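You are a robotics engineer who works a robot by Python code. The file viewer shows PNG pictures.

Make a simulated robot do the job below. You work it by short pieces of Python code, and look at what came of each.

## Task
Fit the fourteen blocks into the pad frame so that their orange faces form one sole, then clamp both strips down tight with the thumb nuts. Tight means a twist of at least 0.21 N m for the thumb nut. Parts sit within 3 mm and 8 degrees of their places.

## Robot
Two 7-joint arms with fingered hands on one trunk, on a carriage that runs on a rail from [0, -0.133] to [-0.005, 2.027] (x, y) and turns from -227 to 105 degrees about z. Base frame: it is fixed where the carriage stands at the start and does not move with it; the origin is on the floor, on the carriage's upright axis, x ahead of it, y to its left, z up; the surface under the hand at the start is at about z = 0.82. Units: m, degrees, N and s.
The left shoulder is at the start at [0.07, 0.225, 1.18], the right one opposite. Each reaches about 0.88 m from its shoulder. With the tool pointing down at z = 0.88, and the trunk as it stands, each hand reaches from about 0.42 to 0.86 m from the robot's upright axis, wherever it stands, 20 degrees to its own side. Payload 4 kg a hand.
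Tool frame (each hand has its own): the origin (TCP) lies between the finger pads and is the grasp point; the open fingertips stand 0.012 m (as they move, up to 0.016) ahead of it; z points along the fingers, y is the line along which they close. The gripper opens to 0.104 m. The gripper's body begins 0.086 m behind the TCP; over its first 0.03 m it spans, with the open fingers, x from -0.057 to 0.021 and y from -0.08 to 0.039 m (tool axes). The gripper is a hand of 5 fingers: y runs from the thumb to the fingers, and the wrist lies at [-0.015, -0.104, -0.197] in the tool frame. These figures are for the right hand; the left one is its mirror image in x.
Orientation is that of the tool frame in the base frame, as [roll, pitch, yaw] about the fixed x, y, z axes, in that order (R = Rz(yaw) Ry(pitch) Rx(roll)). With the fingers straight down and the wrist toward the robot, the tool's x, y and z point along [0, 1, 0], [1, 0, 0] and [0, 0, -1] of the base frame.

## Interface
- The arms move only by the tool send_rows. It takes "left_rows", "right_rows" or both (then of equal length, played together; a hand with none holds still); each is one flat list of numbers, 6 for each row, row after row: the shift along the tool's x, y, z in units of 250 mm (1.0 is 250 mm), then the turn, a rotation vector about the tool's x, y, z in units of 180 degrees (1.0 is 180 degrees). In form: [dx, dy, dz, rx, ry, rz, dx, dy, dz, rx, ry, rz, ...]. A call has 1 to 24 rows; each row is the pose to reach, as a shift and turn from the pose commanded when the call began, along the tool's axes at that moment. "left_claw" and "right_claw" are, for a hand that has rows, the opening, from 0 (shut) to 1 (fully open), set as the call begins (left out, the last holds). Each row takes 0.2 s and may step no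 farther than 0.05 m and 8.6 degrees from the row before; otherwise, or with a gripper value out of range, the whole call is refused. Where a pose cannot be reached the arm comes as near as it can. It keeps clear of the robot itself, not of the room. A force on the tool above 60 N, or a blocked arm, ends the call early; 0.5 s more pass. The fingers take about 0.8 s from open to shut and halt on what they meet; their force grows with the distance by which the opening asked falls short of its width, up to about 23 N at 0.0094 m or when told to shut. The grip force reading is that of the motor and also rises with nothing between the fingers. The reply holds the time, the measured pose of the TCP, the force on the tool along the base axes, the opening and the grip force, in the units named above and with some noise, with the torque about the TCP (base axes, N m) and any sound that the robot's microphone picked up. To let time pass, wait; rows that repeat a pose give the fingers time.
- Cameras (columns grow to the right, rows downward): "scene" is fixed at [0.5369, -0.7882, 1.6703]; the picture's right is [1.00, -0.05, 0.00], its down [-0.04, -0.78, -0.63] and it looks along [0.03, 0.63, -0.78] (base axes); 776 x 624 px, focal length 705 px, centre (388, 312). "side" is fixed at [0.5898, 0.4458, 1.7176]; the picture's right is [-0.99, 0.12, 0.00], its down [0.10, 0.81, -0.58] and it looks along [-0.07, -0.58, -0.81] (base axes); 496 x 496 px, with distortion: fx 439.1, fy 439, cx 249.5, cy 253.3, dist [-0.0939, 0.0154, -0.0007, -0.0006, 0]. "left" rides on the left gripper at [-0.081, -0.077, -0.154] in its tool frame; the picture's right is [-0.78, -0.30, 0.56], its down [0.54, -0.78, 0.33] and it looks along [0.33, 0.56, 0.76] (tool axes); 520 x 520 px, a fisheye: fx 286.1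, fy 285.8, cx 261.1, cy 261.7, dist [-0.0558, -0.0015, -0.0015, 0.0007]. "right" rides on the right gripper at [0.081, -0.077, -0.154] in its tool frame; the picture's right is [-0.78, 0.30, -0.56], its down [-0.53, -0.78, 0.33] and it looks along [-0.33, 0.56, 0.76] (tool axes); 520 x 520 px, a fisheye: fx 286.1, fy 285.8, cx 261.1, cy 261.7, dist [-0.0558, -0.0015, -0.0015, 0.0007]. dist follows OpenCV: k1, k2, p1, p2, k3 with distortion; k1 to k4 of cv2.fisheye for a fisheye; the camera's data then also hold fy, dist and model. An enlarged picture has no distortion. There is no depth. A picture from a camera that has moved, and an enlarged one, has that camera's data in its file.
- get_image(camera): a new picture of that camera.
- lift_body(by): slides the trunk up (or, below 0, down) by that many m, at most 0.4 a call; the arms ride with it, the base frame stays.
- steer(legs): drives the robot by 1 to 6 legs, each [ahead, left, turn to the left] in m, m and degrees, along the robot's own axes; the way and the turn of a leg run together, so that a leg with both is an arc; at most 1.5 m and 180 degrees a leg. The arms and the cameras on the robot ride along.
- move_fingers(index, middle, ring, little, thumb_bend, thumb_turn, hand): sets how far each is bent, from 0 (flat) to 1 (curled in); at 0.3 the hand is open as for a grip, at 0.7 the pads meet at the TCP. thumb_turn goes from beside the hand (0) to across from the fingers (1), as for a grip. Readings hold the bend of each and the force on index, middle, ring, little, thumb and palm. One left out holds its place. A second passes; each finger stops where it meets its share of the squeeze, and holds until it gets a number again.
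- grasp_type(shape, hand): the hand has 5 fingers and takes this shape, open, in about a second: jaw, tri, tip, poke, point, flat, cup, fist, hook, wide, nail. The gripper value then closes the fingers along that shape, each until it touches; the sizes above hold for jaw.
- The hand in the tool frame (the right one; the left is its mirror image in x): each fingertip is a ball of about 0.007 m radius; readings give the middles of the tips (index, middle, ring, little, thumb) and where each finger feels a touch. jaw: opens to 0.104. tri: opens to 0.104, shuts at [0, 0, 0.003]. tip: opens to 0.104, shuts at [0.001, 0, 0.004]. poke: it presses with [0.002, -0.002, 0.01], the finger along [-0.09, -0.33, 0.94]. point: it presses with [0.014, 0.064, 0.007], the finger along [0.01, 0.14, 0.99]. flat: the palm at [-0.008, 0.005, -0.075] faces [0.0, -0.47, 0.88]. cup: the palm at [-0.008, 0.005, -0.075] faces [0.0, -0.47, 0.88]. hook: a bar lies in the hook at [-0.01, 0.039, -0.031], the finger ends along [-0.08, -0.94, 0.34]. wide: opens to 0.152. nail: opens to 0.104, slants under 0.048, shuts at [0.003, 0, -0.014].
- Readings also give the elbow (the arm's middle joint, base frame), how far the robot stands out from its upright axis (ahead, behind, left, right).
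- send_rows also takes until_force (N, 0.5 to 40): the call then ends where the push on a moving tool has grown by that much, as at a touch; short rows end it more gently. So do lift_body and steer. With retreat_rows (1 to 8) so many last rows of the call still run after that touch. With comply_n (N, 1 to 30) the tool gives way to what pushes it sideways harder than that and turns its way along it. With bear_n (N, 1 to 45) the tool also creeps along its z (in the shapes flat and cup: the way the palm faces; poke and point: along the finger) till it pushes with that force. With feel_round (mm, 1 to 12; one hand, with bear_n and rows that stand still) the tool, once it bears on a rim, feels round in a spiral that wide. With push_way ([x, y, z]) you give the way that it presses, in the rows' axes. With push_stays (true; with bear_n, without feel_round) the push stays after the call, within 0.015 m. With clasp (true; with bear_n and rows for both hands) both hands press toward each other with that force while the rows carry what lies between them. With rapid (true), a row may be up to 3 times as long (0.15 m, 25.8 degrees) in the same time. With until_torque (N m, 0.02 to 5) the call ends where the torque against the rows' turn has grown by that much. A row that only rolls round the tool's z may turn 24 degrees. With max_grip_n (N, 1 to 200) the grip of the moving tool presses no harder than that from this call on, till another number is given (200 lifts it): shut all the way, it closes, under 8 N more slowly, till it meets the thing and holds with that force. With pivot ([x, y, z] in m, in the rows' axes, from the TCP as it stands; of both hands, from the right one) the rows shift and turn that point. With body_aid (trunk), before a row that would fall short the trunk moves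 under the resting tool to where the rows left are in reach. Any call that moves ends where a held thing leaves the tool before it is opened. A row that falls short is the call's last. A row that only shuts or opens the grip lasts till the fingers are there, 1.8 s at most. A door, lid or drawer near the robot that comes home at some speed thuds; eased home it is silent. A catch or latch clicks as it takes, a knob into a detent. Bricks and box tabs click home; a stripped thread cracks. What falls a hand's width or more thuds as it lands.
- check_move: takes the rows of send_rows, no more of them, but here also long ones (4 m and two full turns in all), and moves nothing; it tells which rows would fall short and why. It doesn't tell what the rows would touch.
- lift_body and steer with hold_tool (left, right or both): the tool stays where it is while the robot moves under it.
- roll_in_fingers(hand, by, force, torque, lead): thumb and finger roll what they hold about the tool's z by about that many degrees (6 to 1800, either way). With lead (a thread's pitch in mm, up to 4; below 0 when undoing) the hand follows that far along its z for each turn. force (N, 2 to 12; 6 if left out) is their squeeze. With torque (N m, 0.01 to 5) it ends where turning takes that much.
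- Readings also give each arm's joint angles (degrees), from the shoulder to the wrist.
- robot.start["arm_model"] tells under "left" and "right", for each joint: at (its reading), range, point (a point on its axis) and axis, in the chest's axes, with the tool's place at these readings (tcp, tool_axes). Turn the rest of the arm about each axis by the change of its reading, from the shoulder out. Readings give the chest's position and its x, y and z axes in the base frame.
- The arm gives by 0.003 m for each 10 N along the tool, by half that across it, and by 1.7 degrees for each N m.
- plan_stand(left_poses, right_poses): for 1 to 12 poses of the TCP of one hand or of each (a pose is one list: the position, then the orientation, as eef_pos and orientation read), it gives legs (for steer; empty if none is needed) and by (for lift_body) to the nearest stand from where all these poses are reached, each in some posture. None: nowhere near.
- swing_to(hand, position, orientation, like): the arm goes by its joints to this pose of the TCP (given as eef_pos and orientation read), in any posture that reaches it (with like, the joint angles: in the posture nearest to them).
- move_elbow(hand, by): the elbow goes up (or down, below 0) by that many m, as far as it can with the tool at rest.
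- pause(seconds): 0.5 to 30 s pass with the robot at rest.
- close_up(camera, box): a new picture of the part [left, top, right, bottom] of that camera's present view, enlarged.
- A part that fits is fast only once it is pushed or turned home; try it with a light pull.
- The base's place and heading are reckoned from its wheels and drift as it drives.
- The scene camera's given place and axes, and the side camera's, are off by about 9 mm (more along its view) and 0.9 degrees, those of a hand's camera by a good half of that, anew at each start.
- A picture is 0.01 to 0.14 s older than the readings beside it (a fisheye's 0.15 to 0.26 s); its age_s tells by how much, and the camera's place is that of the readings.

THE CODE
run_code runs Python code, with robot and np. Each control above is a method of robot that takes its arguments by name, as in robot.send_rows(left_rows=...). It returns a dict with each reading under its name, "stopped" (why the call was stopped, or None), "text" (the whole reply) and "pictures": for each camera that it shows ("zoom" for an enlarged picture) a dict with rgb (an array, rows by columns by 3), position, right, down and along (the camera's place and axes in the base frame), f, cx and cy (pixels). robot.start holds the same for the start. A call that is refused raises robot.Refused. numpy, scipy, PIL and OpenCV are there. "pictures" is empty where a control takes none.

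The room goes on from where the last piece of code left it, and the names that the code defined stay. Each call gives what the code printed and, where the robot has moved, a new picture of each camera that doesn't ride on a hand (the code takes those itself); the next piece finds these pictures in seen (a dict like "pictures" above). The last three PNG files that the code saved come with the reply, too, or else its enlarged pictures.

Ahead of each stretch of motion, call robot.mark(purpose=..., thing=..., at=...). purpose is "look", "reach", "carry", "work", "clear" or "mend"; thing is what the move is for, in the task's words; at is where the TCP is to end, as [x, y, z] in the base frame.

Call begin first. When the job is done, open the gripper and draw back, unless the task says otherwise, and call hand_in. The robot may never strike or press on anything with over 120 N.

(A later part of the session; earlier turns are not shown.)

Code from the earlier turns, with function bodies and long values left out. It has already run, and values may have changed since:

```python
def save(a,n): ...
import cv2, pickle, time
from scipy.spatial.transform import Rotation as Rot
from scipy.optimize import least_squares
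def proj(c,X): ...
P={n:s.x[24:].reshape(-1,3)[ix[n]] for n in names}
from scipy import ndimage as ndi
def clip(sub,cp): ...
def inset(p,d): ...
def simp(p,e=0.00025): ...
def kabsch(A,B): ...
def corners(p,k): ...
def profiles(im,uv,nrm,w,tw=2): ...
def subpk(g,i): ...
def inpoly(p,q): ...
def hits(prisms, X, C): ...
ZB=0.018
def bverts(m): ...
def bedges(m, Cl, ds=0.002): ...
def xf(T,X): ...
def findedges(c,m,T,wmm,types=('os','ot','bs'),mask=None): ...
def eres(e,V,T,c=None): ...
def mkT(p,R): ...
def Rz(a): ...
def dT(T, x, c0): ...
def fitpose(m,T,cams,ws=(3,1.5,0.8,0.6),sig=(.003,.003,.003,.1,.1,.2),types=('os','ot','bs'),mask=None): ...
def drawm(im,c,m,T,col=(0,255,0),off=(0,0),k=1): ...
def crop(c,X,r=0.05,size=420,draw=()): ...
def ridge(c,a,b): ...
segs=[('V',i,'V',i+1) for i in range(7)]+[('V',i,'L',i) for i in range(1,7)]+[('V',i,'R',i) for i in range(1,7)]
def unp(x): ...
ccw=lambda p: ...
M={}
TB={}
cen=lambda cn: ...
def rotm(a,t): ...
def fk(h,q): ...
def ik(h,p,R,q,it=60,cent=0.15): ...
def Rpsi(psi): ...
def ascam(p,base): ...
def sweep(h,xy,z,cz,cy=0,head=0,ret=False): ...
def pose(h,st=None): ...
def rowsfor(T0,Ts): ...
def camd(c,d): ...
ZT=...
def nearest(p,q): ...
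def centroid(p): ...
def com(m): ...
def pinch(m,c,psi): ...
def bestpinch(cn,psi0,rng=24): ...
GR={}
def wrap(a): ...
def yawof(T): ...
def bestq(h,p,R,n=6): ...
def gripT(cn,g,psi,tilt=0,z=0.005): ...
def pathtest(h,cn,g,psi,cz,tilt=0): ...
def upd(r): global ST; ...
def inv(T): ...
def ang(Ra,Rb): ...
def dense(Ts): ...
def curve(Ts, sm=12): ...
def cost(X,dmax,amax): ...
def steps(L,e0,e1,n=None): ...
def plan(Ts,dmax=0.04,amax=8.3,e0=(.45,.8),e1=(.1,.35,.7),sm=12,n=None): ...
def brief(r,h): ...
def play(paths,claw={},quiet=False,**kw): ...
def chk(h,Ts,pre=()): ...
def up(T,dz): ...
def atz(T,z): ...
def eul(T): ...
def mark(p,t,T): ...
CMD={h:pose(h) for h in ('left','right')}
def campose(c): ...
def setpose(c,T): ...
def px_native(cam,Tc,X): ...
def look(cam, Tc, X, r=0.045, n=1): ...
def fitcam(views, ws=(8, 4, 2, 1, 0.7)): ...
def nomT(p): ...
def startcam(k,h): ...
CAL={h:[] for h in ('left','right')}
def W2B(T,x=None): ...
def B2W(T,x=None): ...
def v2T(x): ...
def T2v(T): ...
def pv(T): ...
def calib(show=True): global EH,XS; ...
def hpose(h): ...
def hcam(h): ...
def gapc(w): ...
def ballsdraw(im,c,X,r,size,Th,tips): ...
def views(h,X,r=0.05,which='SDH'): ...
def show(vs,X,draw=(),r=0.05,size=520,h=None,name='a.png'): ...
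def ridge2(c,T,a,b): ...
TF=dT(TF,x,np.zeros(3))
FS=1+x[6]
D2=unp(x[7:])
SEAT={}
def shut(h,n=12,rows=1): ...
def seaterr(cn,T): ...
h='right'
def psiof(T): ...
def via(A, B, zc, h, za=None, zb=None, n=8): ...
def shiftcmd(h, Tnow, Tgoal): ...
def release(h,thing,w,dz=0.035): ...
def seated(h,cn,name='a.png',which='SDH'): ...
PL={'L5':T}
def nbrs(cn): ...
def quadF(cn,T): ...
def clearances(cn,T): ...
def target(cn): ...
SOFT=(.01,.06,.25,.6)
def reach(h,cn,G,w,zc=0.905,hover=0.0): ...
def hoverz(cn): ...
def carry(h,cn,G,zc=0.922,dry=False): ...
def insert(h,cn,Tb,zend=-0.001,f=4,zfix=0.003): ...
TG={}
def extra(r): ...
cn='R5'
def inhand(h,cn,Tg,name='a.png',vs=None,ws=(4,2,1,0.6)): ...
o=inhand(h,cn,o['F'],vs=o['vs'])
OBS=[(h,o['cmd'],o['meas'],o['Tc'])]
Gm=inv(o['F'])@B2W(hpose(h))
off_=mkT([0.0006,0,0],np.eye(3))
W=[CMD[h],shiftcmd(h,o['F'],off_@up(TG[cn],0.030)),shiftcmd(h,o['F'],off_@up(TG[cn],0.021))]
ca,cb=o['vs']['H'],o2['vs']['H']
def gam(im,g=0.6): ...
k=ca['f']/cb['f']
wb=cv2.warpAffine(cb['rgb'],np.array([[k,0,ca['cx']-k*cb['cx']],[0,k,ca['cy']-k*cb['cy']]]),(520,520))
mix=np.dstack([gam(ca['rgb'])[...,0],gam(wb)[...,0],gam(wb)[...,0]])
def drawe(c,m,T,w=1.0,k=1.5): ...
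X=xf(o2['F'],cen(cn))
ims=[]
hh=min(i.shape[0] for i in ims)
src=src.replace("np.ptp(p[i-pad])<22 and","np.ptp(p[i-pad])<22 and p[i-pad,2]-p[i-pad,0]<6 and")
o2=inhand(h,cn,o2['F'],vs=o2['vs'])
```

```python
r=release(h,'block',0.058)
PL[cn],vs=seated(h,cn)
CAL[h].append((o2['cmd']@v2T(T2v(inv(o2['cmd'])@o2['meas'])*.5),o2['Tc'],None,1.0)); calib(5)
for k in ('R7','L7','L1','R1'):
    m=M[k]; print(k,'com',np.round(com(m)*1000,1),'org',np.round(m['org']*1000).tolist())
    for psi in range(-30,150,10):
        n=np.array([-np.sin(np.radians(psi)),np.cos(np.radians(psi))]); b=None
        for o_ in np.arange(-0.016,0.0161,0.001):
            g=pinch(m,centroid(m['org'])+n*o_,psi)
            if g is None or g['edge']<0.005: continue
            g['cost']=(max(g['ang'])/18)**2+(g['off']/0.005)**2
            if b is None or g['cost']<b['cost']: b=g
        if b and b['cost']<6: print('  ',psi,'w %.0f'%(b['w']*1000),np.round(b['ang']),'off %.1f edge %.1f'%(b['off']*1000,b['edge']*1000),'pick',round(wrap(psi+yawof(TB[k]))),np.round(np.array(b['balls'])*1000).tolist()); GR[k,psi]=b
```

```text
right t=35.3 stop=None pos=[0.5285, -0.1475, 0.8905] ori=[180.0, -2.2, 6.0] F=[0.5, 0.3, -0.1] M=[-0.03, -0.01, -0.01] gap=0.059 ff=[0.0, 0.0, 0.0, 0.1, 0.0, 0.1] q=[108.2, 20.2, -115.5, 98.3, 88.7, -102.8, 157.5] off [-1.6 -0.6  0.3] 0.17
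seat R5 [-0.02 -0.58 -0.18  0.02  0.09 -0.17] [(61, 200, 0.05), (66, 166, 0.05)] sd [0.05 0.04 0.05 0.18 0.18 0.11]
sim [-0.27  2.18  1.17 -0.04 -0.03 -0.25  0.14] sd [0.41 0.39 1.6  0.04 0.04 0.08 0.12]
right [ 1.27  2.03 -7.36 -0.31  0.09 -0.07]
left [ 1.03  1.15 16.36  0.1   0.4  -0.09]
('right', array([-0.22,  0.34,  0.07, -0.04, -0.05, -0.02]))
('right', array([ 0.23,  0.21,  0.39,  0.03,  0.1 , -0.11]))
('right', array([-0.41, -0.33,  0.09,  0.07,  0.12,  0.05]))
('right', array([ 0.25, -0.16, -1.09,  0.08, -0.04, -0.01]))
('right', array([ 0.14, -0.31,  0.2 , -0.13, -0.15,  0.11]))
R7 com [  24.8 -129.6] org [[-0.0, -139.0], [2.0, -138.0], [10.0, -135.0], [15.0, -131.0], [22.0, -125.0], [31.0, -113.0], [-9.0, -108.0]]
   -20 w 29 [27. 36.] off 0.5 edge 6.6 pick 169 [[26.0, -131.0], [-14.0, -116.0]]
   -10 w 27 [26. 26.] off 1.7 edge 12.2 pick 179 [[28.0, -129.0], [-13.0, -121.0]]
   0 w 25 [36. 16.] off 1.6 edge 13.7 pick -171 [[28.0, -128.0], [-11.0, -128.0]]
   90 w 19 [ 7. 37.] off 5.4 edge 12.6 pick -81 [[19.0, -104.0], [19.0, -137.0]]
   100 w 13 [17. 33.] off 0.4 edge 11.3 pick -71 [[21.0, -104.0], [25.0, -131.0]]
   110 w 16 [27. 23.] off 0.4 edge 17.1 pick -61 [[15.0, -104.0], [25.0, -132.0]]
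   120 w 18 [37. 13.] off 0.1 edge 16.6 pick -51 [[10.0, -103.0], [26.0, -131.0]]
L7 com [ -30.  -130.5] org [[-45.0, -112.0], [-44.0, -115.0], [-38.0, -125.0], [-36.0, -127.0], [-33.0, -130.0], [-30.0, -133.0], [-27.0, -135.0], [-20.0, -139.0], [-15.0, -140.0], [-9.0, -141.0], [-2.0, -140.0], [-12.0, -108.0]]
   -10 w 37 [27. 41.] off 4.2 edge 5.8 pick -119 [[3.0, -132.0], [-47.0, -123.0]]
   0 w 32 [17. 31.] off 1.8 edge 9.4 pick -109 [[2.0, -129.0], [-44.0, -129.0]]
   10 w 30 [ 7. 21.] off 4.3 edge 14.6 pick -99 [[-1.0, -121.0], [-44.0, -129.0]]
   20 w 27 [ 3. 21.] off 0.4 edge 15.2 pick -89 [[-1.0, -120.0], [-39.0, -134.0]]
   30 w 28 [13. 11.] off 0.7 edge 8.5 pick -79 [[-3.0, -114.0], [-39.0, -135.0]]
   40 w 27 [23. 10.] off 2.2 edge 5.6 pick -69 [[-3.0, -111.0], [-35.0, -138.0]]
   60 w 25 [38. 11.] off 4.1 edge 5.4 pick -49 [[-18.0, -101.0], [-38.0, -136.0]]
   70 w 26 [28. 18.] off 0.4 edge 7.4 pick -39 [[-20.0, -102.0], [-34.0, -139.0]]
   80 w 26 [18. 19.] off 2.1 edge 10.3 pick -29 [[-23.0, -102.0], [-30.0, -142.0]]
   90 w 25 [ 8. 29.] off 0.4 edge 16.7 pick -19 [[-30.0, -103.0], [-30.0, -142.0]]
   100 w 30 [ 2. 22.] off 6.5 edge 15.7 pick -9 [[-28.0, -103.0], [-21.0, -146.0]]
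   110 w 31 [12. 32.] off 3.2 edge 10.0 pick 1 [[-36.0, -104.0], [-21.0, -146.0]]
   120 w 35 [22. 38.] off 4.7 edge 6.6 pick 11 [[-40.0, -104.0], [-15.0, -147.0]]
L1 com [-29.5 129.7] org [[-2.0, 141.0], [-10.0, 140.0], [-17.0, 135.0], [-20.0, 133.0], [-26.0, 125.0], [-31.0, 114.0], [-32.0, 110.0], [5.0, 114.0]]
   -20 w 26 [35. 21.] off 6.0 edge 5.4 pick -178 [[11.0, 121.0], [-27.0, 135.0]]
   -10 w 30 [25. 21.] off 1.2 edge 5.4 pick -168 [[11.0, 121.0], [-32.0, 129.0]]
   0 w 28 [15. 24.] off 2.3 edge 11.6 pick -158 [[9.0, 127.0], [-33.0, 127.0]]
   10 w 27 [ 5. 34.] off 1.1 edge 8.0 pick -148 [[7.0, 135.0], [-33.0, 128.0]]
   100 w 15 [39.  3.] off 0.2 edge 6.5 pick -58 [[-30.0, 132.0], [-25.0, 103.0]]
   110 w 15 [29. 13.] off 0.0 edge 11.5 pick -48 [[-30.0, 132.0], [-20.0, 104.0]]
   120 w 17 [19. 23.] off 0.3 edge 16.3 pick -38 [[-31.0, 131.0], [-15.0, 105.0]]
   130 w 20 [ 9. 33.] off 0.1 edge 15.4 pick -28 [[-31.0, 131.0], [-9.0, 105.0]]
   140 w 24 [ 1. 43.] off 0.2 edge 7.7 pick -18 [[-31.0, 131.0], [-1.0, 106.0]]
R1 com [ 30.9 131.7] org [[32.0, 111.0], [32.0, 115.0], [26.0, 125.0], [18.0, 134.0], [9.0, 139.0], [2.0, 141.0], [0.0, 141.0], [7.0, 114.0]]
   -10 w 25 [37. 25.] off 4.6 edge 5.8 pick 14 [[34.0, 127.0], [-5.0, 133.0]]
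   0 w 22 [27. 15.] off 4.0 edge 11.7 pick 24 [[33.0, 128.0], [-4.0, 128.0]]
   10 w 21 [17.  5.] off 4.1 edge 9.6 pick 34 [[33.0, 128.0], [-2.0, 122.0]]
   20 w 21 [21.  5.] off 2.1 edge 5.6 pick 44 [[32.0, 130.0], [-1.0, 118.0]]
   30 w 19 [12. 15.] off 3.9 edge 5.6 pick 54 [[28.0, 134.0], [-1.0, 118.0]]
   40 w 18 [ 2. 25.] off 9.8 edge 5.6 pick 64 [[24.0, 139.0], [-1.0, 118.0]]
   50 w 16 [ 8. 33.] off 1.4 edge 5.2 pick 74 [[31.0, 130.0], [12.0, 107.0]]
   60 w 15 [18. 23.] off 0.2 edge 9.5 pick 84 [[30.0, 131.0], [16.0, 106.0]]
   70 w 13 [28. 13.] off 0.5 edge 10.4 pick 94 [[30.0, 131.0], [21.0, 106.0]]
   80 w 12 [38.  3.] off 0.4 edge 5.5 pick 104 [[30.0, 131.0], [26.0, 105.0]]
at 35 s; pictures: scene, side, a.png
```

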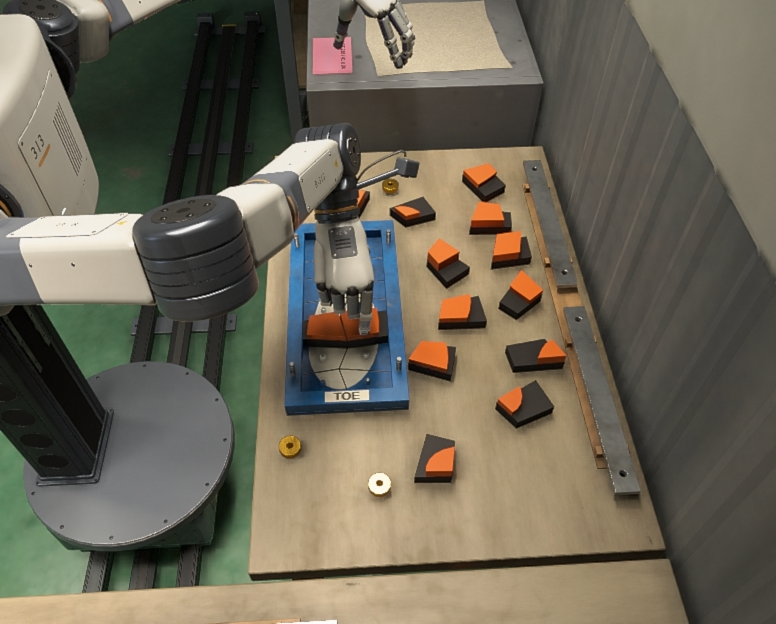

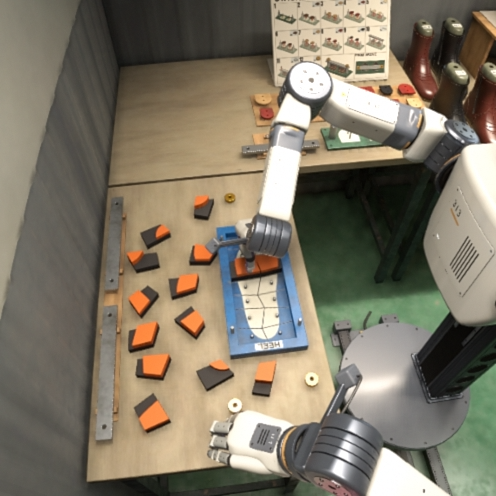

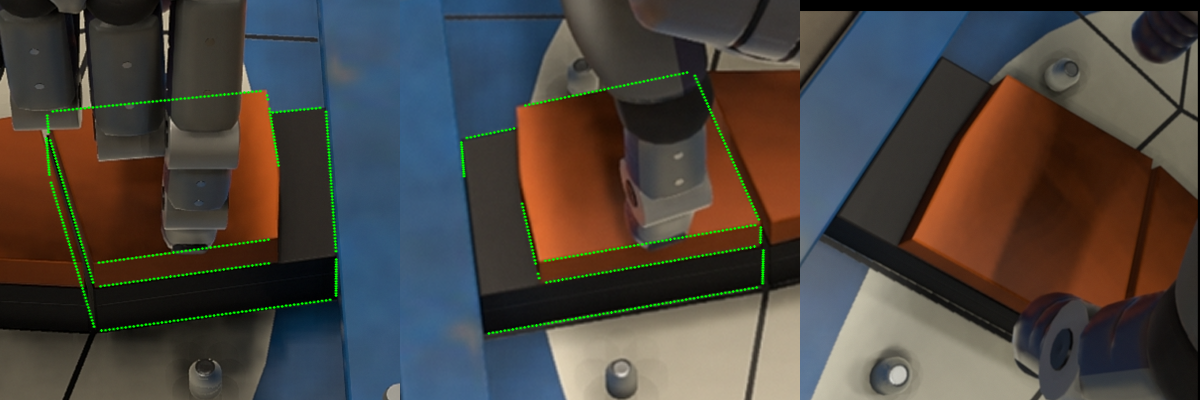

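```python
cn='R7'; g=GR[cn,-10]; G=gripT(cn,g,170,z=0.0)
c,T,e=reach(h,cn,G,g['w']+0.011)
def inH(h,cn,G,name='b.png'):
    Tg=B2W(hpose(h))@inv(G); c=look(h,hcam(h),xf(Tg,cen(cn)),0.05)
    T,inf=fitpose(M[cn],Tg,[c],(4,2,1,0.6),sig=(.003,.003,.003,.05,.05,.08)); print('in hand',np.round(inf['x']*([1000]*3+[57.3]*3),2),inf['info'])
    save(crop(c,xf(Tg,cen(cn)),0.05,450,[(M[cn],T)]),name); return inv(T)@B2W(hpose(h))
if np.abs(e).max()<0.0025:
    shut(h,10); mark('carry','block',W2B(SEAT[cn]@G))
    play({h:plan([CMD[h],up(CMD[h],0.04)],dmax=0.02,e0=(.25,.6),e1=(.05,.4))})
    Gm=inH(h,cn,G)
```

```text
right t=38.5 stop=None pos=[0.799, -0.2068, 0.8532] ori=[-179.9, -0.1, 89.2] F=[-0.9, 0.5, -0.2] M=[-0.01, -0.01, 0.0] gap=0.0377 ff=[0.0, 0.0, 0.0, 0.1, 0.0, 0.0] q=[92.5, 20.0, -109.7, 44.5, 85.8, -45.8, 33.0] off [ 0.4  0.4 -0.7] 0.19
grip error in block axes [-0.43  2.53 -0.62] [(132, 157, 0.02)] [-0.66  2.6   0.27 -0.03 -0.02  0.15]
at 39 s; pictures: scene, side, 180_zoom.png
```

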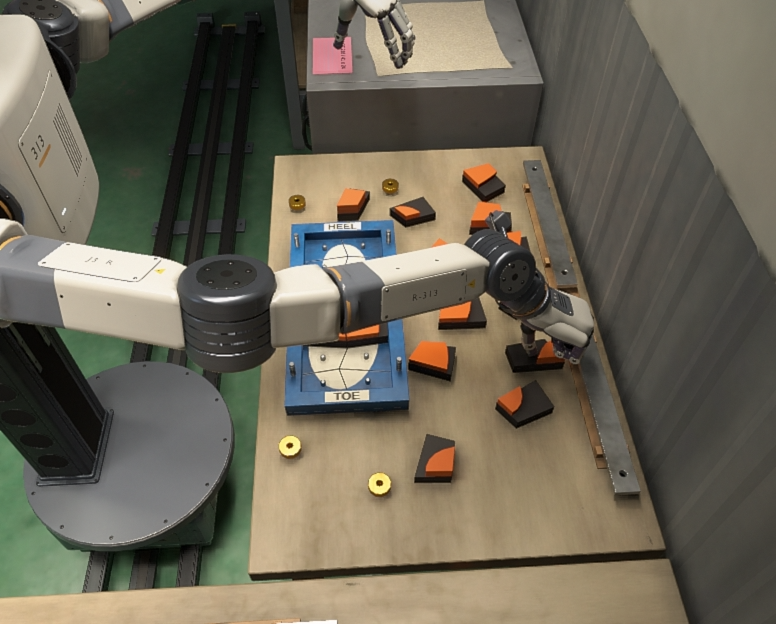

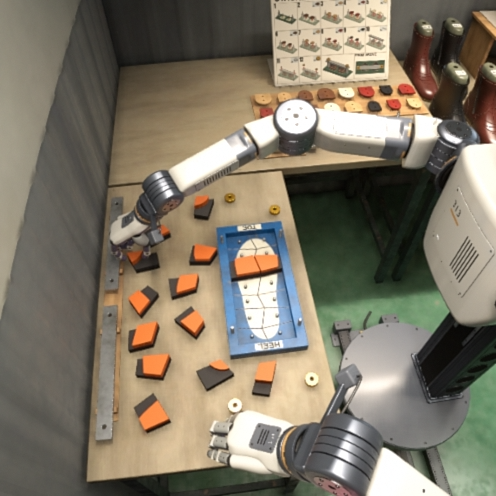

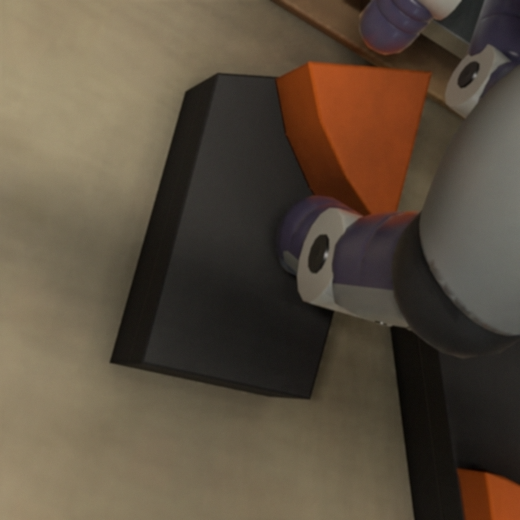

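```python
def grip(h,cn,G,c,T,n=12,tol=0.0008):
    CAL[h].append((hpose(h),TB[cn]@inv(T)@campose(c),None,1.0))
    d=(T@G)[:3,3]-B2W(hpose(h))[:3,3]
    if np.linalg.norm(d)>tol:
        N=CMD[h].copy(); N[:3,3]+=d; play({h:[N]},quiet=True)
    r=shut(h,n); calib(0); return r
grip(h,cn,G,c,T,10); calib(6)
mark('carry','block',W2B(SEAT[cn]@G))
play({h:plan([CMD[h],up(CMD[h],0.04)],dmax=0.02,e0=(.25,.6),e1=(.05,.4))})
Gm=inH(h,cn,G)
```

```text
right t=40.6 stop=None pos=[0.7965, -0.2069, 0.8537] ori=[-179.9, -0.1, 89.1] F=[0.4, 0.3, 0.1] M=[0.03, -0.01, -0.05] gap=0.0166 ff=[1.2, 0.1, 0.0, 0.0, 1.2, 0.0] q=[92.7, 20.2, -109.8, 45.1, 85.5, -45.9, 33.6] off [-1.3 -2.2 -0.8] 0.22
{'right_touch': [[-0.0009, 0.0047, 0.0025], None, None, None, [-0.0041, -0.0067, 0.0024]]}
sim [-0.82  2.46  1.25 -0.03 -0.04 -0.15  0.14] sd [0.42 0.37 1.59 0.04 0.04 0.08 0.11]
right [ 1.46  2.29 -7.36 -0.27  0.06 -0.12]
left [ 1.26  1.72 15.81  0.05  0.36 -0.15]
('right', array([-0.11,  0.35,  0.05, -0.06, -0.05, -0.05]))
('right', array([ 0.59,  0.03,  0.36,  0.04,  0.1 , -0.13]))
('right', array([-0.03, -0.52,  0.07,  0.07,  0.12,  0.02]))
('right', array([ 0.86, -0.06, -1.15,  0.06, -0.07, -0.04]))
('right', array([-0.17, -0.47,  0.11, -0.11, -0.16,  0.08]))
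('right', array([-1.85,  0.36,  0.17,  0.01,  0.03,  0.12]))
right t=41.8 stop=stopped in row 4 (right hand): the held thing left the tool; the commanded pose is now the measured one pos=[0.7978, -0.2073, 0.8665] ori=[-179.9, -0.1, 89.1] F=[-0.3, 0.3, -0.2] M=[0.0, 0.02, 0.0] gap=0.0071 ff=[0.1, 0.0, 0.0, 0.0, 0.1, 0.0] q=[93.5, 20.5, -108.3, 45.5, 85.0, -47.5, 33.2] off [  0.   -2.6 -28. ] 0.22
in hand [ -4.66 -15.51 -12.48  -0.71  -0.68  -5.95] [(110, 157, 0.03)]
at 42 s; pictures: scene, side, b.png
```

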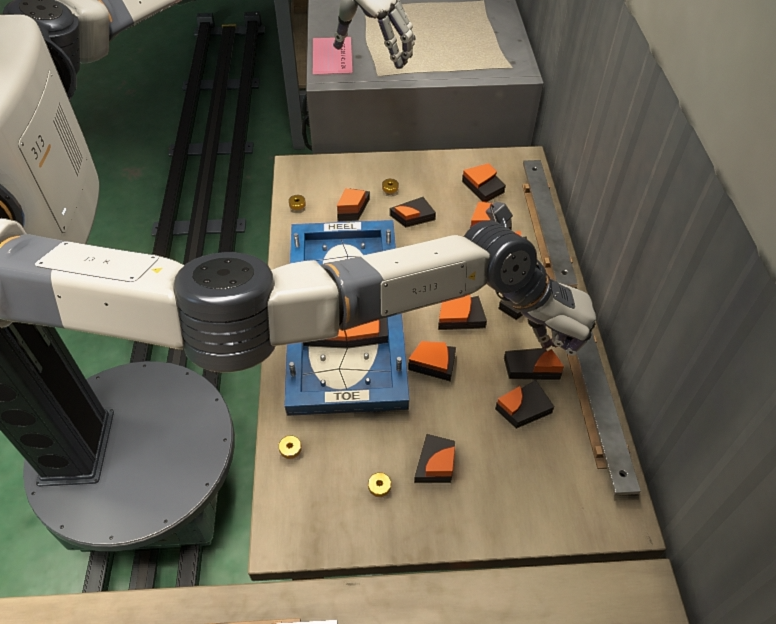

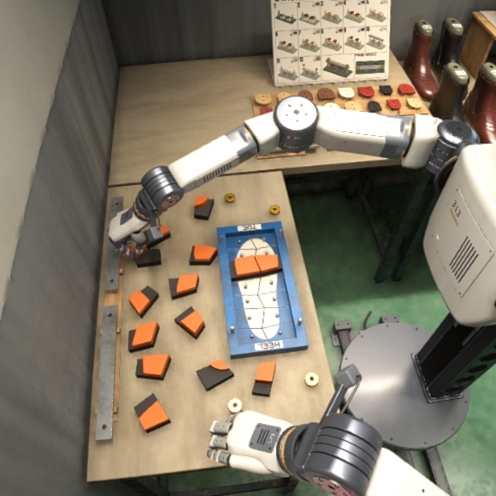

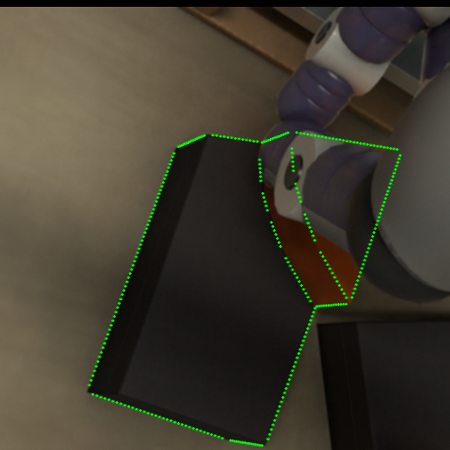

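```python
CMD[h]=pose(h); CMD[h][:3,:3]=W2B(TB[cn]@G)[:3,:3]
Tn=B2W(hpose(h))@inv(Gm); Tn=mkT(np.r_[xf(Tn,cen(cn))[:2],ZT]-Rz(np.radians(yawof(Tn)))@np.r_[cen(cn)[:2],0],Rz(np.radians(yawof(Tn))))
def refit(k,T0):
    vs=views(h,xf(T0,cen(k)),0.055,'SD'); T,inf=fitpose(M[k],T0,list(vs.values()),(4,2,1,0.6),sig=(.004,.004,.0002,.0005,.0005,.1))
    print(k,np.round(inf['x']*([1000]*3+[57.3]*3),2),inf['info']); return T,[crop(c,xf(T,cen(k)),0.055,330,[(M[k],T)]) for c in vs.values()]
TB['R7'],i1=refit('R7',Tn); TB['L1'],i2=refit('L1',TB['L1']); save(np.hstack(i1+i2),'a.png')
def bpinch(cn,psi0,rng=12):
    m=M[cn]; mb=dict(m); mb['org']=m['blk']; best=None
    for psi in np.arange(psi0-rng,psi0+rng+.1,1.0):
        g=pinch(mb,com(m),psi); g['cost']=max(g['ang'])
        if best is None or g['cost']<best['cost']: best=g
    return best
g=bpinch('R7',180); print(g); print(yawof(TB['R7']),xf(TB['R7'],np.c_[np.array(g['balls']),[0,0]]))
```

```text
R7 [-0.59  0.79 -0.04  0.   -0.02 -0.27] [(174, 178, 0.05), (95, 129, 0.03)]
L1 [-0.04 -0.04  0.07 -0.   -0.01 -0.07] [(143, 167, 0.04), (92, 167, 0.04)]
{'c': array([ 0.03011993, -0.12886898]), 'psi': np.float64(188.0), 'w': np.float64(0.06576144714373654), 'ang': (np.float64(8.678936935856374), np.float64(8.071505826712993)), 'edge': np.float64(0.007336864579586372), 'off': np.float64(0.002428332692463689), 'balls': (array([-0.00937268, -0.1344193 ]), array([ 0.06961254, -0.12331865])), 'cost': np.float64(8.678936935856374)}
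-176.86533507226756 [[ 0.80995204 -0.21394285  0.81912056]
 [ 0.73169202 -0.22934603  0.81909445]]
at 42 s; pictures: a.png
```

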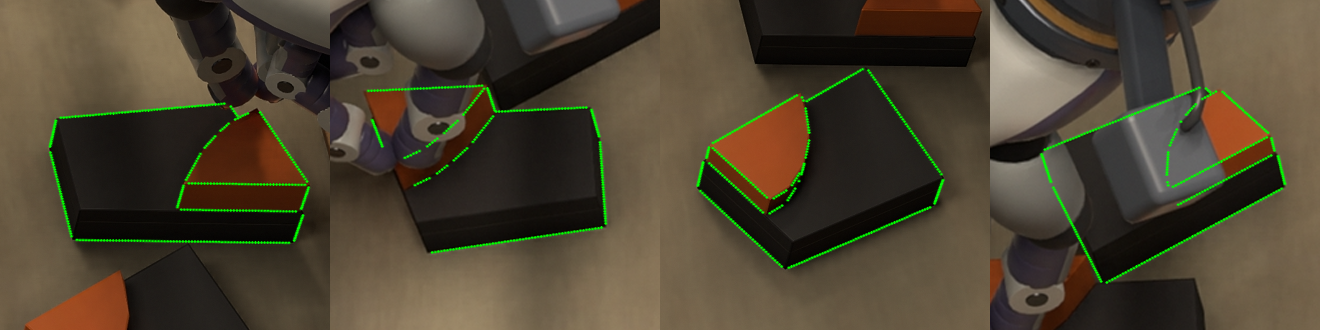

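```python
def gripB(cn,g,psi,tilt=0,d=0.0015):
    # ball centres d under the top of the black base
    R=Rpsi(psi)@Rot.from_euler('y',tilt,degrees=True).as_matrix()
    return mkT(np.r_[g['c'],ZB-d]-R@[0,0,0.0035],R)
def gripO(cn,g,psi,tilt=0,d=0.003):
    R=Rpsi(psi)@Rot.from_euler('y',tilt,degrees=True).as_matrix()
    return mkT(np.r_[g['c'],M[cn]['h']-d]-R@[0,0,0.0035],R)
def pickclear(cn,G,w):
    out=[]
    for nm,y in (('index',1),('thumb',-1)):
        b=xf(TB[cn]@G,[0,y*(w/2+0.0085),0.0035]); best=(1,None)
        obs=[(k,xf(TB[k],np.c_[M[k][p],np.zeros(len(M[k][p]))])[:,:2],ZT+z) for k in M if k!=cn and k not in PL for p,z in (('blk',ZB),('org',M[k]['h']))]
        obs.append(('frame',np.array([P[f'FO{i}'][:2] for i in (1,2,3,4)]),ZT+0.026))
        for k,p,z in obs:
            d=np.hypot(max(0,nearest(p,b[:2])[0]),max(0,b[2]-z))-0.008
            if d<best[0]: best=(d,k)
        out.append((nm,round(best[0]*1000,1),best[1]))
    return out
def pathtest2(h,cn,G,cz=1.10):
    W=via(TB[cn]@G,TF@G,0.92,h); W=plan(W,amax=15,dmax=0.06,sm=0,e0=(),e1=()); A=TB[cn]@G
    q,e,mg,ps=bestq(h,A[:3,3]-[0,0,cz],A[:3,:3]); mgs=[mg if e<1e-3 else -e*1000]; el=np.degrees(q[3])
    for T in W:
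        q,e,mg,ps=ik(h,T[:3,3]-[0,0,cz],T[:3,:3],q,20); mgs.append(mg if e<1e-3 else -e*1000)
    return f'pick {psiof(A):.0f} margins {mgs[0]:.0f}/{min(mgs):.0f}/{mgs[-1]:.0f} el {el:.0f}'
for k in ('L1','R7','L7','R1'):
    g=GR[k,'B']=bpinch(k,90); print(k,g['psi'],round(g['w']*1000,1),np.round(g['ang']),np.round(np.array(g['balls'])*1000).tolist())
    for hh,ps,tl in {'L1':[('right',0,0),('right',0,10)],'R7':[('right',0,15),('right',0,25),('right',-180,-15),('right',-180,-25)],'L7':[('right',0,0)],'R1':[('left',-180,0),('left',0,0),('right',0,0)]}[k]:
        G=gripB(k,g,g['psi']+ps,tl); print('   ',hh,ps,tl,pathtest2(hh,k,G),pickclear(k,G,g['w']+0.008),np.round(xf(TB[k]@G,[-0.015,-0.104,-0.197]),2))
```

```text
L1 94.0 43.6 [4. 3.] [[-32.0, 160.0], [-28.0, 103.0]]
    right 0 0 pick -64 margins 21/11/40 el 44 [('index', np.float64(72.3), 'R7'), ('thumb', np.float64(12.7), 'R7')] [ 0.69 -0.2   1.04]
    right 0 10 pick -64 margins 23/15/36 el 59 [('index', np.float64(72.3), 'R7'), ('thumb', np.float64(12.7), 'R7')] [ 0.66 -0.22  1.03]
R7 87.0 41.7 [4. 3.] [[26.0, -104.0], [23.0, -160.0]]
    right 0 15 pick -90 margins 21/12/25 el 25 [('index', np.float64(-4.5), 'L1'), ('thumb', np.float64(46.7), 'L2')] [ 0.71 -0.11  1.03]
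    right 0 25 pick -90 margins 21/13/19 el 46 [('index', np.float64(-4.5), 'L1'), ('thumb', np.float64(46.7), 'L2')] [ 0.68 -0.11  1.01]
    right -180 -15 pick 90 margins -18/-1361/-1129 el 3 [('index', np.float64(46.7), 'L2'), ('thumb', np.float64(-4.5), 'L1')] [ 0.74 -0.32  1.03]
    right -180 -25 pick 90 margins 29/6/9 el 31 [('index', np.float64(46.7), 'L2'), ('thumb', np.float64(-4.5), 'L1')] [ 0.71 -0.32  1.02]
L7 94.0 43.5 [4. 4.] [[-32.0, -103.0], [-28.0, -160.0]]
    right 0 0 pick -15 margins 45/33/39 el 96 [('index', np.float64(91.4), 'L1'), ('thumb', np.float64(69.4), 'frame')] [ 0.52 -0.35  1.04]
R1 87.0 42.0 [3. 4.] [[32.0, 160.0], [29.0, 104.0]]
    left -180 0 pick -69 margins 48/39/43 el 79 [('index', np.float64(39.8), 'frame'), ('thumb', np.float64(54.6), 'R3')] [0.57 0.2  1.04]
    left 0 0 pick 111 margins -78/-208/-159 el 46 [('index', np.float64(54.6), 'R3'), ('thumb', np.float64(39.8), 'frame')] [0.68 0.01 1.04]
    right 0 0 pick 111 margins 12/12/47 el 23 [('index', np.float64(54.6), 'R3'), ('thumb', np.float64(39.8), 'frame')] [0.68 0.01 1.04]
at 42 s; pictures: none, as the robot has not moved
```

```python
def shut(h,n=12,rows=1):
    r=play({h:[CMD[h]]*rows},claw={h:0.0},max_grip_n=n); return r
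def grip(h,cn,G,c,T,w,n=14,tol=0.001):
    CAL[h].append((hpose(h),TB[cn]@inv(T)@campose(c),None,1.5))
    d=(T@G)[:3,3]-B2W(hpose(h))[:3,3]; dl=CMD[h][:3,:3].T@d
    if abs(dl[0])>tol*1.5 or abs(dl[2])>tol*0.8 or abs(dl[1])>0.003:
        N=CMD[h].copy(); N[:3,3]+=d; play({h:[N]},quiet=True)
    r=shut(h,n); calib(0)
    if abs(r[h+'_finger_gap']-(w-0.0055))>0.004: raise RuntimeError('odd gap %.4f for %.4f'%(r[h+'_finger_gap'],w))
    return r
cn='L1'; g=GR[cn,'B']; G=gripB(cn,g,g['psi'],0)
c,T,e=reach(h,cn,G,g['w']+0.009)
assert np.abs(e).max()<0.004
grip(h,cn,G,c,T,g['w'])
o=carry(h,cn,G)
```

```text
right t=45.1 stop=None pos=[0.7483, -0.2851, 0.8416] ori=[179.8, -0.2, 25.2] F=[0.0, 0.4, -0.3] M=[0.01, 0.01, 0.0] gap=0.0511 ff=[0.1, 0.0, 0.0, 0.0, 0.0, 0.1] q=[96.0, 16.6, -121.3, 45.9, 77.1, -76.1, 99.2] off [-1.9  0.8  0.9] 0.52
grip error in block axes [ 1.88 -1.99  1.22] [(116, 171, 0.04)] [ 1.49 -0.9  -0.86  0.7  -0.47  0.46]
right t=47.2 stop=None pos=[0.7512, -0.286, 0.8397] ori=[179.9, -0.2, 25.2] F=[-0.4, 1.4, 0.0] M=[0.01, -0.02, 0.02] gap=0.0373 ff=[13.5, 0.1, 0.0, 0.1, 13.4, 0.0] q=[95.6, 16.1, -121.2, 44.6, 77.2, -75.9, 98.5] off [-1.5  1.1  0.2] 0.5
{'right_touch': [[-0.0001, 0.0216, 0.0048], None, None, None, [0.0011, -0.0217, 0.0037]]}
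target [ 0.07  0.07  0.    0.   -0.    0.01] [('w', [0.7, 0.7]), ('L2', [1.1, 1.1]), ('R1', [1.4, 1.3]), ('w', [0.7, 0.8])]
{'right_touch': [[-0.0001, 0.022, 0.004], None, None, None, [0.0008, -0.0217, 0.0027]]}
right t=53.3 stop=None pos=[0.4759, 0.0323, 0.8716] ori=[179.9, -0.2, -176.2] F=[-0.1, 0.1, -0.5] M=[-0.03, -0.02, 0.0] gap=0.0369 ff=[13.1, 0.0, 0.1, 0.1, 13.1, 0.0] q=[93.8, 27.6, -100.6, 99.7, 110.0, -47.2, -30.5] off [0.8 2.7 1.4] 0.5
{'right_touch': [[-0.0016, 0.0226, 0.004], None, None, None, [0.0012, -0.022, 0.0032]]}
F [ 1.45  2.74 22.41 -0.79  0.5   0.08] [(69, 169, 0.1), (49, 167, 0.07)] sd [0.07 0.08 0.07 0.24 0.22 0.18]
H [ 0.58  1.59 21.93 -0.08  0.72 -0.21] [(74, 177, 0.03)]
H [ 0.58  1.59 21.93 -0.08  0.72 -0.21] F [ 1.45  2.74 22.41 -0.79  0.5   0.08]
at 53 s; pictures: scene, side, a.png
```

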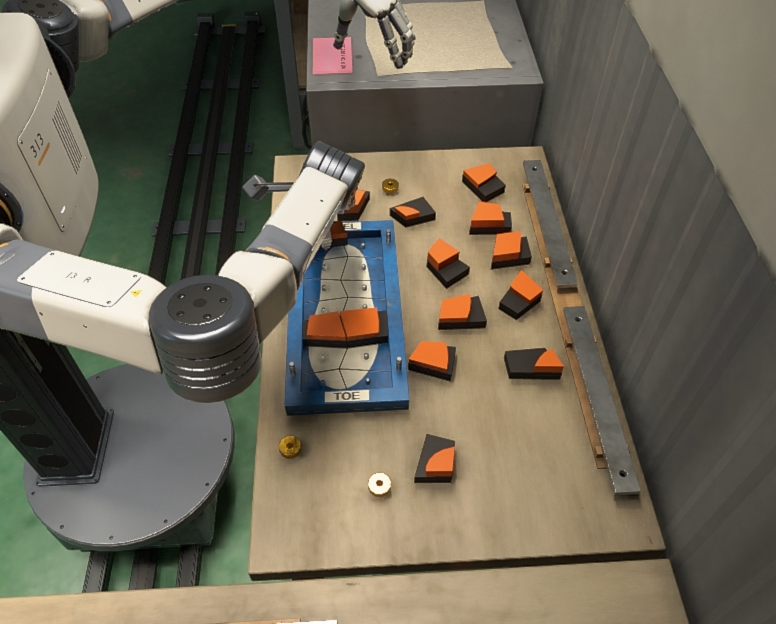

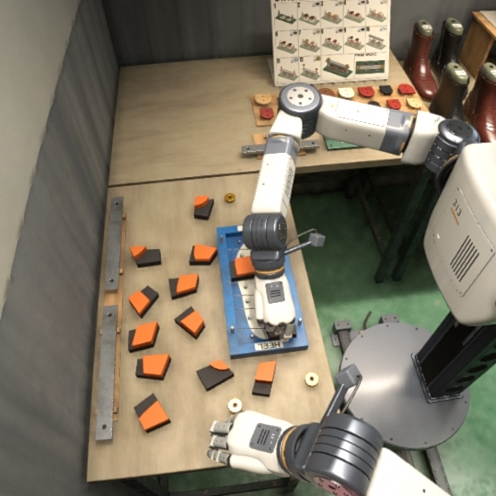

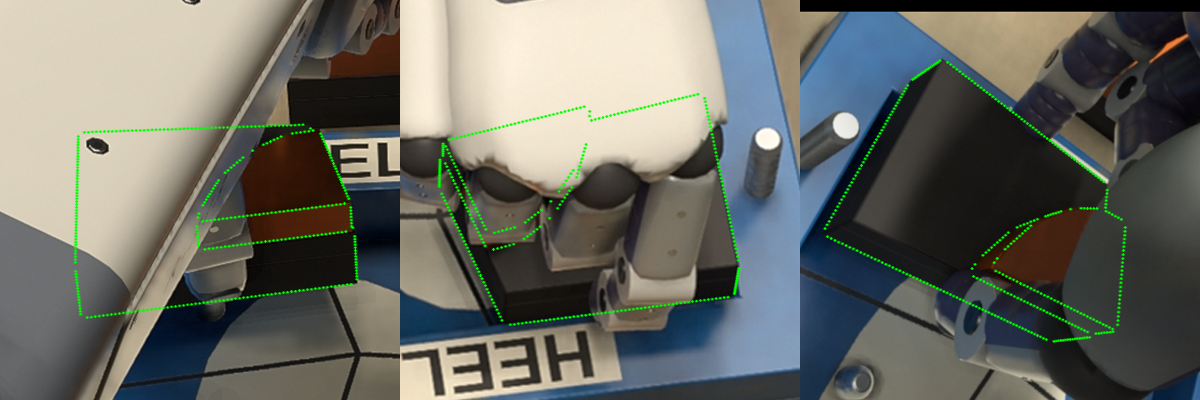

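```python
src8=r'''
def floorobs(c,wmm=3.5):
    out=[]; H_,W_=c['rgb'].shape[:2]
    for si,(a,i,b,j) in enumerate(segs):
        A=xf(TF,np.r_[D2[a][i]*FS,0]); B=xf(TF,np.r_[D2[b][j]*FS,0]); t=np.linspace(.08,.92,22); X=A+(B-A)*t[:,None]
        dep=(X-c['C'])@c['R'][2]
        if dep.min()<0.05: continue
        uv=proj(c,X); ppm=c['f']/dep.mean()/1000; w=int(wmm*ppm)+6
        ok=(uv[:,0]>w)&(uv[:,0]<W_-w)&(uv[:,1]>w)&(uv[:,1]<H_-w)
        for k_,T in PL.items():
            if ok.any(): ok&=~hits([(inset(M[k_]['blk'],-0.002),-0.001,ZB),(inset(M[k_]['org'],-0.002),ZB,M[k_]['h']+.001)],xf(inv(T),X),xf(inv(T),c['C']))
        if ok.sum()<4: continue
        tg=uv[-1]-uv[0]; tg/=np.linalg.norm(tg); n=np.array([-tg[1],tg[0]]); s,pr=profiles(c['rgb'],uv[ok],np.tile(n,(ok.sum(),1)),w); q=[]; d=int(1.2*ppm*2)+2
        for u,p in zip(uv[ok],pr):
            p=ndi.gaussian_filter1d(p[:,2],1.5); l,r_=p[:-2*d],p[2*d:]; bg=np.minimum(l,r_); g=(bg-p[d:-d]); i_=np.argmax(g/(bg+20))
            if bg[i_]>45 and g[i_]>0.25*bg[i_] and abs(l[i_]-r_[i_])<0.15*bg[i_] and 0<i_<len(g)-1: q.append(u+n*(s[d]+.5*subpk(g,i_)))
        if len(q)>=4: out.append((A,B,np.array(q),ppm))
    return out
def lineres(c,fo):
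    r=[]
    for A,B,q,ppm in fo:
        u=proj(c,np.array([A,B])); e=u[1]-u[0]; e/=np.linalg.norm(e); r.append((q-u[0])@[-e[1],e[0]]/ppm)
    return np.concatenate(r) if r else np.zeros(0)
def joint(h,cn,Tg,name='a.png',vs=None):
    m=M[cn]; V=bverts(m); c0=cen(cn); X=xf(Tg,c0)
    if vs is None:
        vs=views(h,X,0.05); vs['W']=look(h,hcam(h),np.r_[X[:2]*0.6+TF[:2,3]*0.4,0.83],0.085)
    Tc0=campose(vs['H']); cc=xf(inv(Tc0),X); best=None
    sig=np.array([.003,.003,.002,.025,.025,.035]+[.002,.002,.0012,.0035,.0035,.005])
    def un(x):
        # x[6:] moves the hand with the block, x[:6] the block in the hand
        Tc=dT(Tc0,x[6:],cc); return Tc@inv(Tc0)@dT(Tg,x[:6],c0),Tc
    for d in ([0,0],[2,0],[-2,0],[0,2],[0,-2]):
        x=np.zeros(12); x[:2]=np.array(d)/1000
        for w in (3.5,2,1,0.6):
            T,Tc=un(x); eF=[findedges(vs[k],m,T,w) for k in 'SD']; eH=findedges(setpose(vs['H'],Tc),m,T,w); fo=floorobs(setpose(vs['W'],Tc),max(w,1.5))
            def f(x,sp=False):
                T,Tc=un(x); r=[eres(e,V,T) if e else np.zeros(0) for e in eF]+[eres(eH,V,T,setpose(vs['H'],Tc)) if eH else np.zeros(0),lineres(setpose(vs['W'],Tc),fo)]
                return r if sp else np.concatenate([a/0.2 for a in r]+[x/sig])
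            s=least_squares(f,x,loss='cauchy',f_scale=max(0.8,w*1.3),x_scale=([.001]*3+[.02]*3)*2,max_nfev=15); x=s.x
        rr=f(x,True); sc_=sum(np.sum(np.exp(-(a/0.15)**2)) for a in rr)
        if best is None or sc_>best[0]: best=(sc_,x,rr)
    sc_,x,rr=best; T,Tc=un(x)
    print('block',seaterr(cn,T),'S,D,H,floor',[(len(a),round(float(np.median(abs(a))),2) if len(a) else 0) for a in rr],'inhand',np.round(x[:6]*([1000]*3+[57.3]*3),1),'hand',np.round(x[6:]*([1000]*3+[57.3]*3),1))
    save(np.hstack([crop(setpose(vs[k],Tc) if k=='H' else vs[k],X,0.05,360,[(m,T)]) for k in 'SDH']),name)
    return dict(F=T,Tc=Tc,vs=vs,hp=hpose(h),G=inv(T)@B2W(hpose(h)))
def blend(h,k=0.3): CMD[h]=CMD[h]@v2T(T2v(inv(CMD[h])@pose(h))*k)
def carry(h,cn,G,zc=0.922):
    TG[cn]=target(cn); B=W2B(up(TG[cn],hoverz(cn))@G); mark('carry','block',W2B(TG[cn]@G))
    zc=max(zc+G[2,3]-0.028,B[2,3]+0.02)
    pp=plan(via(CMD[h],B,zc,h),sm=7,e0=(.25,.6),e1=SOFT); c=chk(h,pp)
    if c!='every row is in reach': raise RuntimeError(c)
    if len(pp)>24:
        k=max(2,len(pp)-24); r=play({h:pp[:k]},quiet=True)
        if r['stopped']: raise RuntimeError(r['stopped'])
        pp=pp[k:]
    r=play({h:pp})
    if r['stopped']: raise RuntimeError(r['stopped'])
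    blend(h); o=joint(h,cn,B2W(hpose(h))@inv(G)); CAL[h].append((o['hp'],o['Tc'],None,1.0)); return o
def extra(r):
    return {k:r[k] for k in r if k not in robot.start and k!='pictures' and 'allow a turn' not in k and 'mean force' not in k and not k.startswith('stopped') and 'touch' not in k}
'''
exec(src8)
blend(h,0.8); CAL[h][-1]=CAL[h][-1][:3]+(3.0,); calib(0)
t=time.time(); o=joint(h,cn,B2W(hpose(h))@inv(G)); print(time.time()-t)
```

```text
block [ 1.45  2.91 22.6  -0.18  0.72 -0.17] S,D,H,floor [(69, 0.1), (50, 0.06), (74, 0.05), (179, 0.02)] inhand [ 0.4  0.3 -0.8 -0.3  0.6  0.2] hand [ 0.4  0.1  0.4 -0.  -0.1  0.1]
9.52538514137268
at 53 s; pictures: a.png
```

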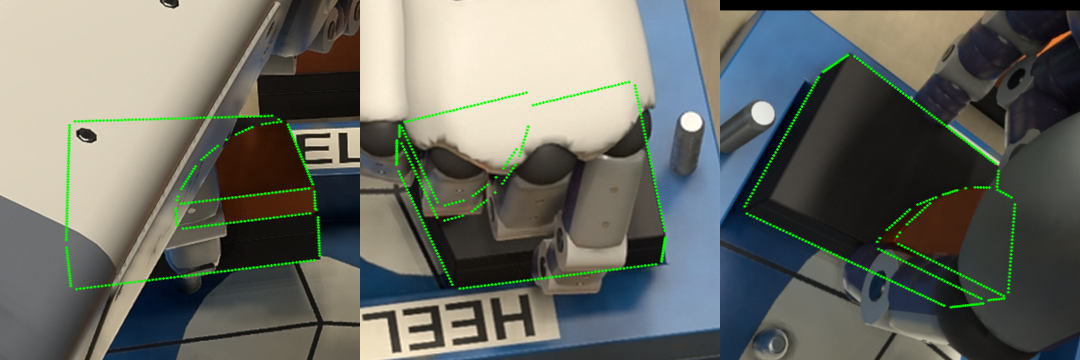

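```python
src9=r'''
def entry(cn):
    c0=cen(cn)
    def f(x):
        T=dT(TG[cn],np.r_[x[:2],0,0,0,x[2]],c0); r=[np.exp(-d*1000/0.7) for k,d in clearances(cn,T) if k in PL or k=='w']
        return np.r_[np.concatenate(r),x[:2]*1000*0.25,x[2]*20]
    s=least_squares(f,np.zeros(3),x_scale=[1e-4,1e-4,.01]); return dT(TG[cn],np.r_[s.x[:2],0,0,0,s.x[2]],c0)
def insert(h,cn,Tb,zend=-0.001,f=3.5,zfix=0.002):
    z0=seaterr(cn,Tb)[2]/1000; En=entry(cn); print('entry',seaterr(cn,En))
    W=[CMD[h]]; pp=[]
    if z0>0.018:
        a=shiftcmd(h,Tb,up(En,z0-zfix)); pp=plan([CMD[h],a],dmax=0.003,e0=(),e1=(),sm=0); W=[a,shiftcmd(h,Tb,up(En,0.0155))]
    if zend<0.011: W.append(shiftcmd(h,Tb,up(TG[cn],min(0.011,z0-0.001))))
    W.append(shiftcmd(h,Tb,up(TG[cn],zend)))
    pp+=plan(W,dmax=0.004,e0=(.5,),e1=(.5,),sm=0); allp=[CMD[h]]+pp; r=play({h:pp},until_force=f)
    if r['stopped']:
        z=pose(h)[2,3]-0.0007; zs=np.array([T[2,3] for T in allp]); i=int(np.clip(np.sum(zs>z),1,len(zs)-1)); t=np.clip((zs[i-1]-z)/(zs[i-1]-zs[i]+1e-9),0,1)
        CMD[h]=allp[i-1]@v2T(T2v(inv(allp[i-1])@allp[i])*t)
    zb=z0+pose(h)[2,3]-allp[0][2,3]; print('block bottom about %.1f mm'%(zb*1000)); return r,zb
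'''
exec(src9)
r,zb=insert(h,cn,o['F'],zend=0.005)
o2=joint(h,cn,B2W(hpose(h))@inv(o['G']))
```

```text
entry [ 0.81 -0.64  0.    0.   -0.    0.02]
right t=55.3 stop=stopped in row 7 (right hand): the force on the tool changed by as much as was asked; the commanded pose now lies on the row's line, as far along as the tool got pos=[0.4734, 0.0302, 0.858] ori=[179.9, 0.4, -176.2] F=[0.4, -0.4, 0.8] M=[0.05, -0.03, -0.01] gap=0.0365 ff=[14.9, 0.1, 0.0, 0.0, 13.9, 0.1] q=[94.0, 27.9, -102.4, 100.6, 109.4, -45.2, -30.5] off [-0.7  1.4  4.3] 0.34
block bottom about 9.3 mm
block [-0.62  0.23  9.42 -0.74 -0.51  0.13] S,D,H,floor [(80, 0.04), (31, 0.05), (55, 0.07), (147, 0.01)] inhand [-0.6 -0.3 -0.  -0.7 -0.4  0.3] hand [ 0.2  0.2  0.7  0.  -0.1 -0. ]
at 55 s; pictures: scene, side, a.png
```

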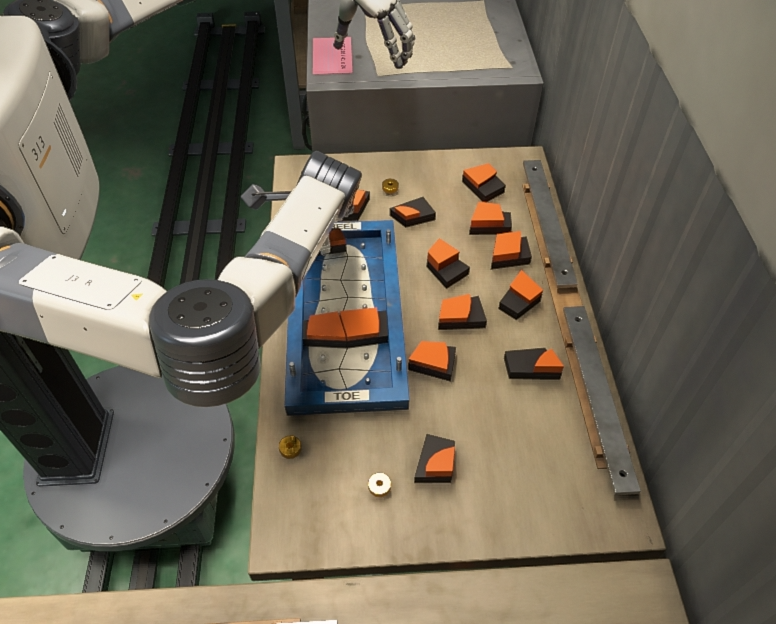

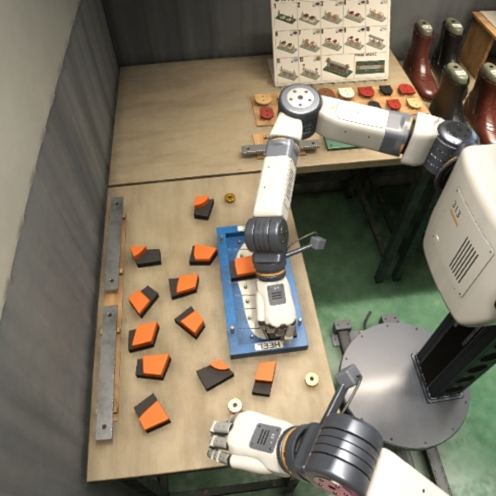

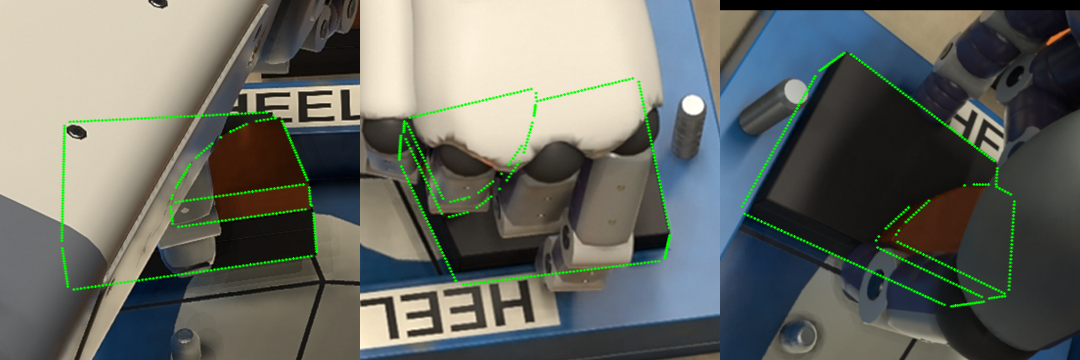

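```python
def seated(h,cn,name='a.png'):
    X=xf(SEAT[cn],cen(cn)); vs=views(h,X,0.05); best=None
    for dz in (0,0.004,0.008):
        T,inf=fitpose(M[cn],up(SEAT[cn],dz),[vs[k] for k in 'SD'],(2.5,1.5,0.7),sig=(.002,.002,.003,.04,.04,.03),types=('os','ot'))
        sc_=sum(np.sum(np.exp(-(eres(e,bverts(M[cn]),T)/0.15)**2)) for e in inf['es'] if e)
        if best is None or sc_>best[0]: best=(sc_,T,inf)
    sc_,T,inf=best
    print('seat',cn,seaterr(cn,T),inf['info'],'sd',np.round(inf['sd']*([1000]*3+[57]*3),2))
    save(np.hstack([gam(crop(c,X,0.05,360,[(M[cn],T)] if k!='H' else []),0.75) for k,c in vs.items()]),name); return T,vs
r=release(h,'block',0.052)
T,vs=seated(h,cn)
```

```text
right t=57.2 stop=None pos=[0.474, 0.0278, 0.8933] ori=[179.9, 0.5, -176.2] F=[0.5, -0.5, -0.4] M=[0.0, -0.03, -0.03] gap=0.0532 ff=[0.0, 0.1, 0.0, 0.0, 0.0, 0.0] q=[96.6, 28.6, -99.6, 101.2, 111.4, -48.7, -29.4] off [-0.1 -1.   1. ] 0.3
seat L1 [ 1.08 -0.61 -0.12 -0.84 -0.79  0.59] [(65, 169, 0.09), (38, 171, 0.1)] sd [0.04 0.07 0.09 0.34 0.4  0.25]
at 57 s; pictures: scene, side, a.png
```

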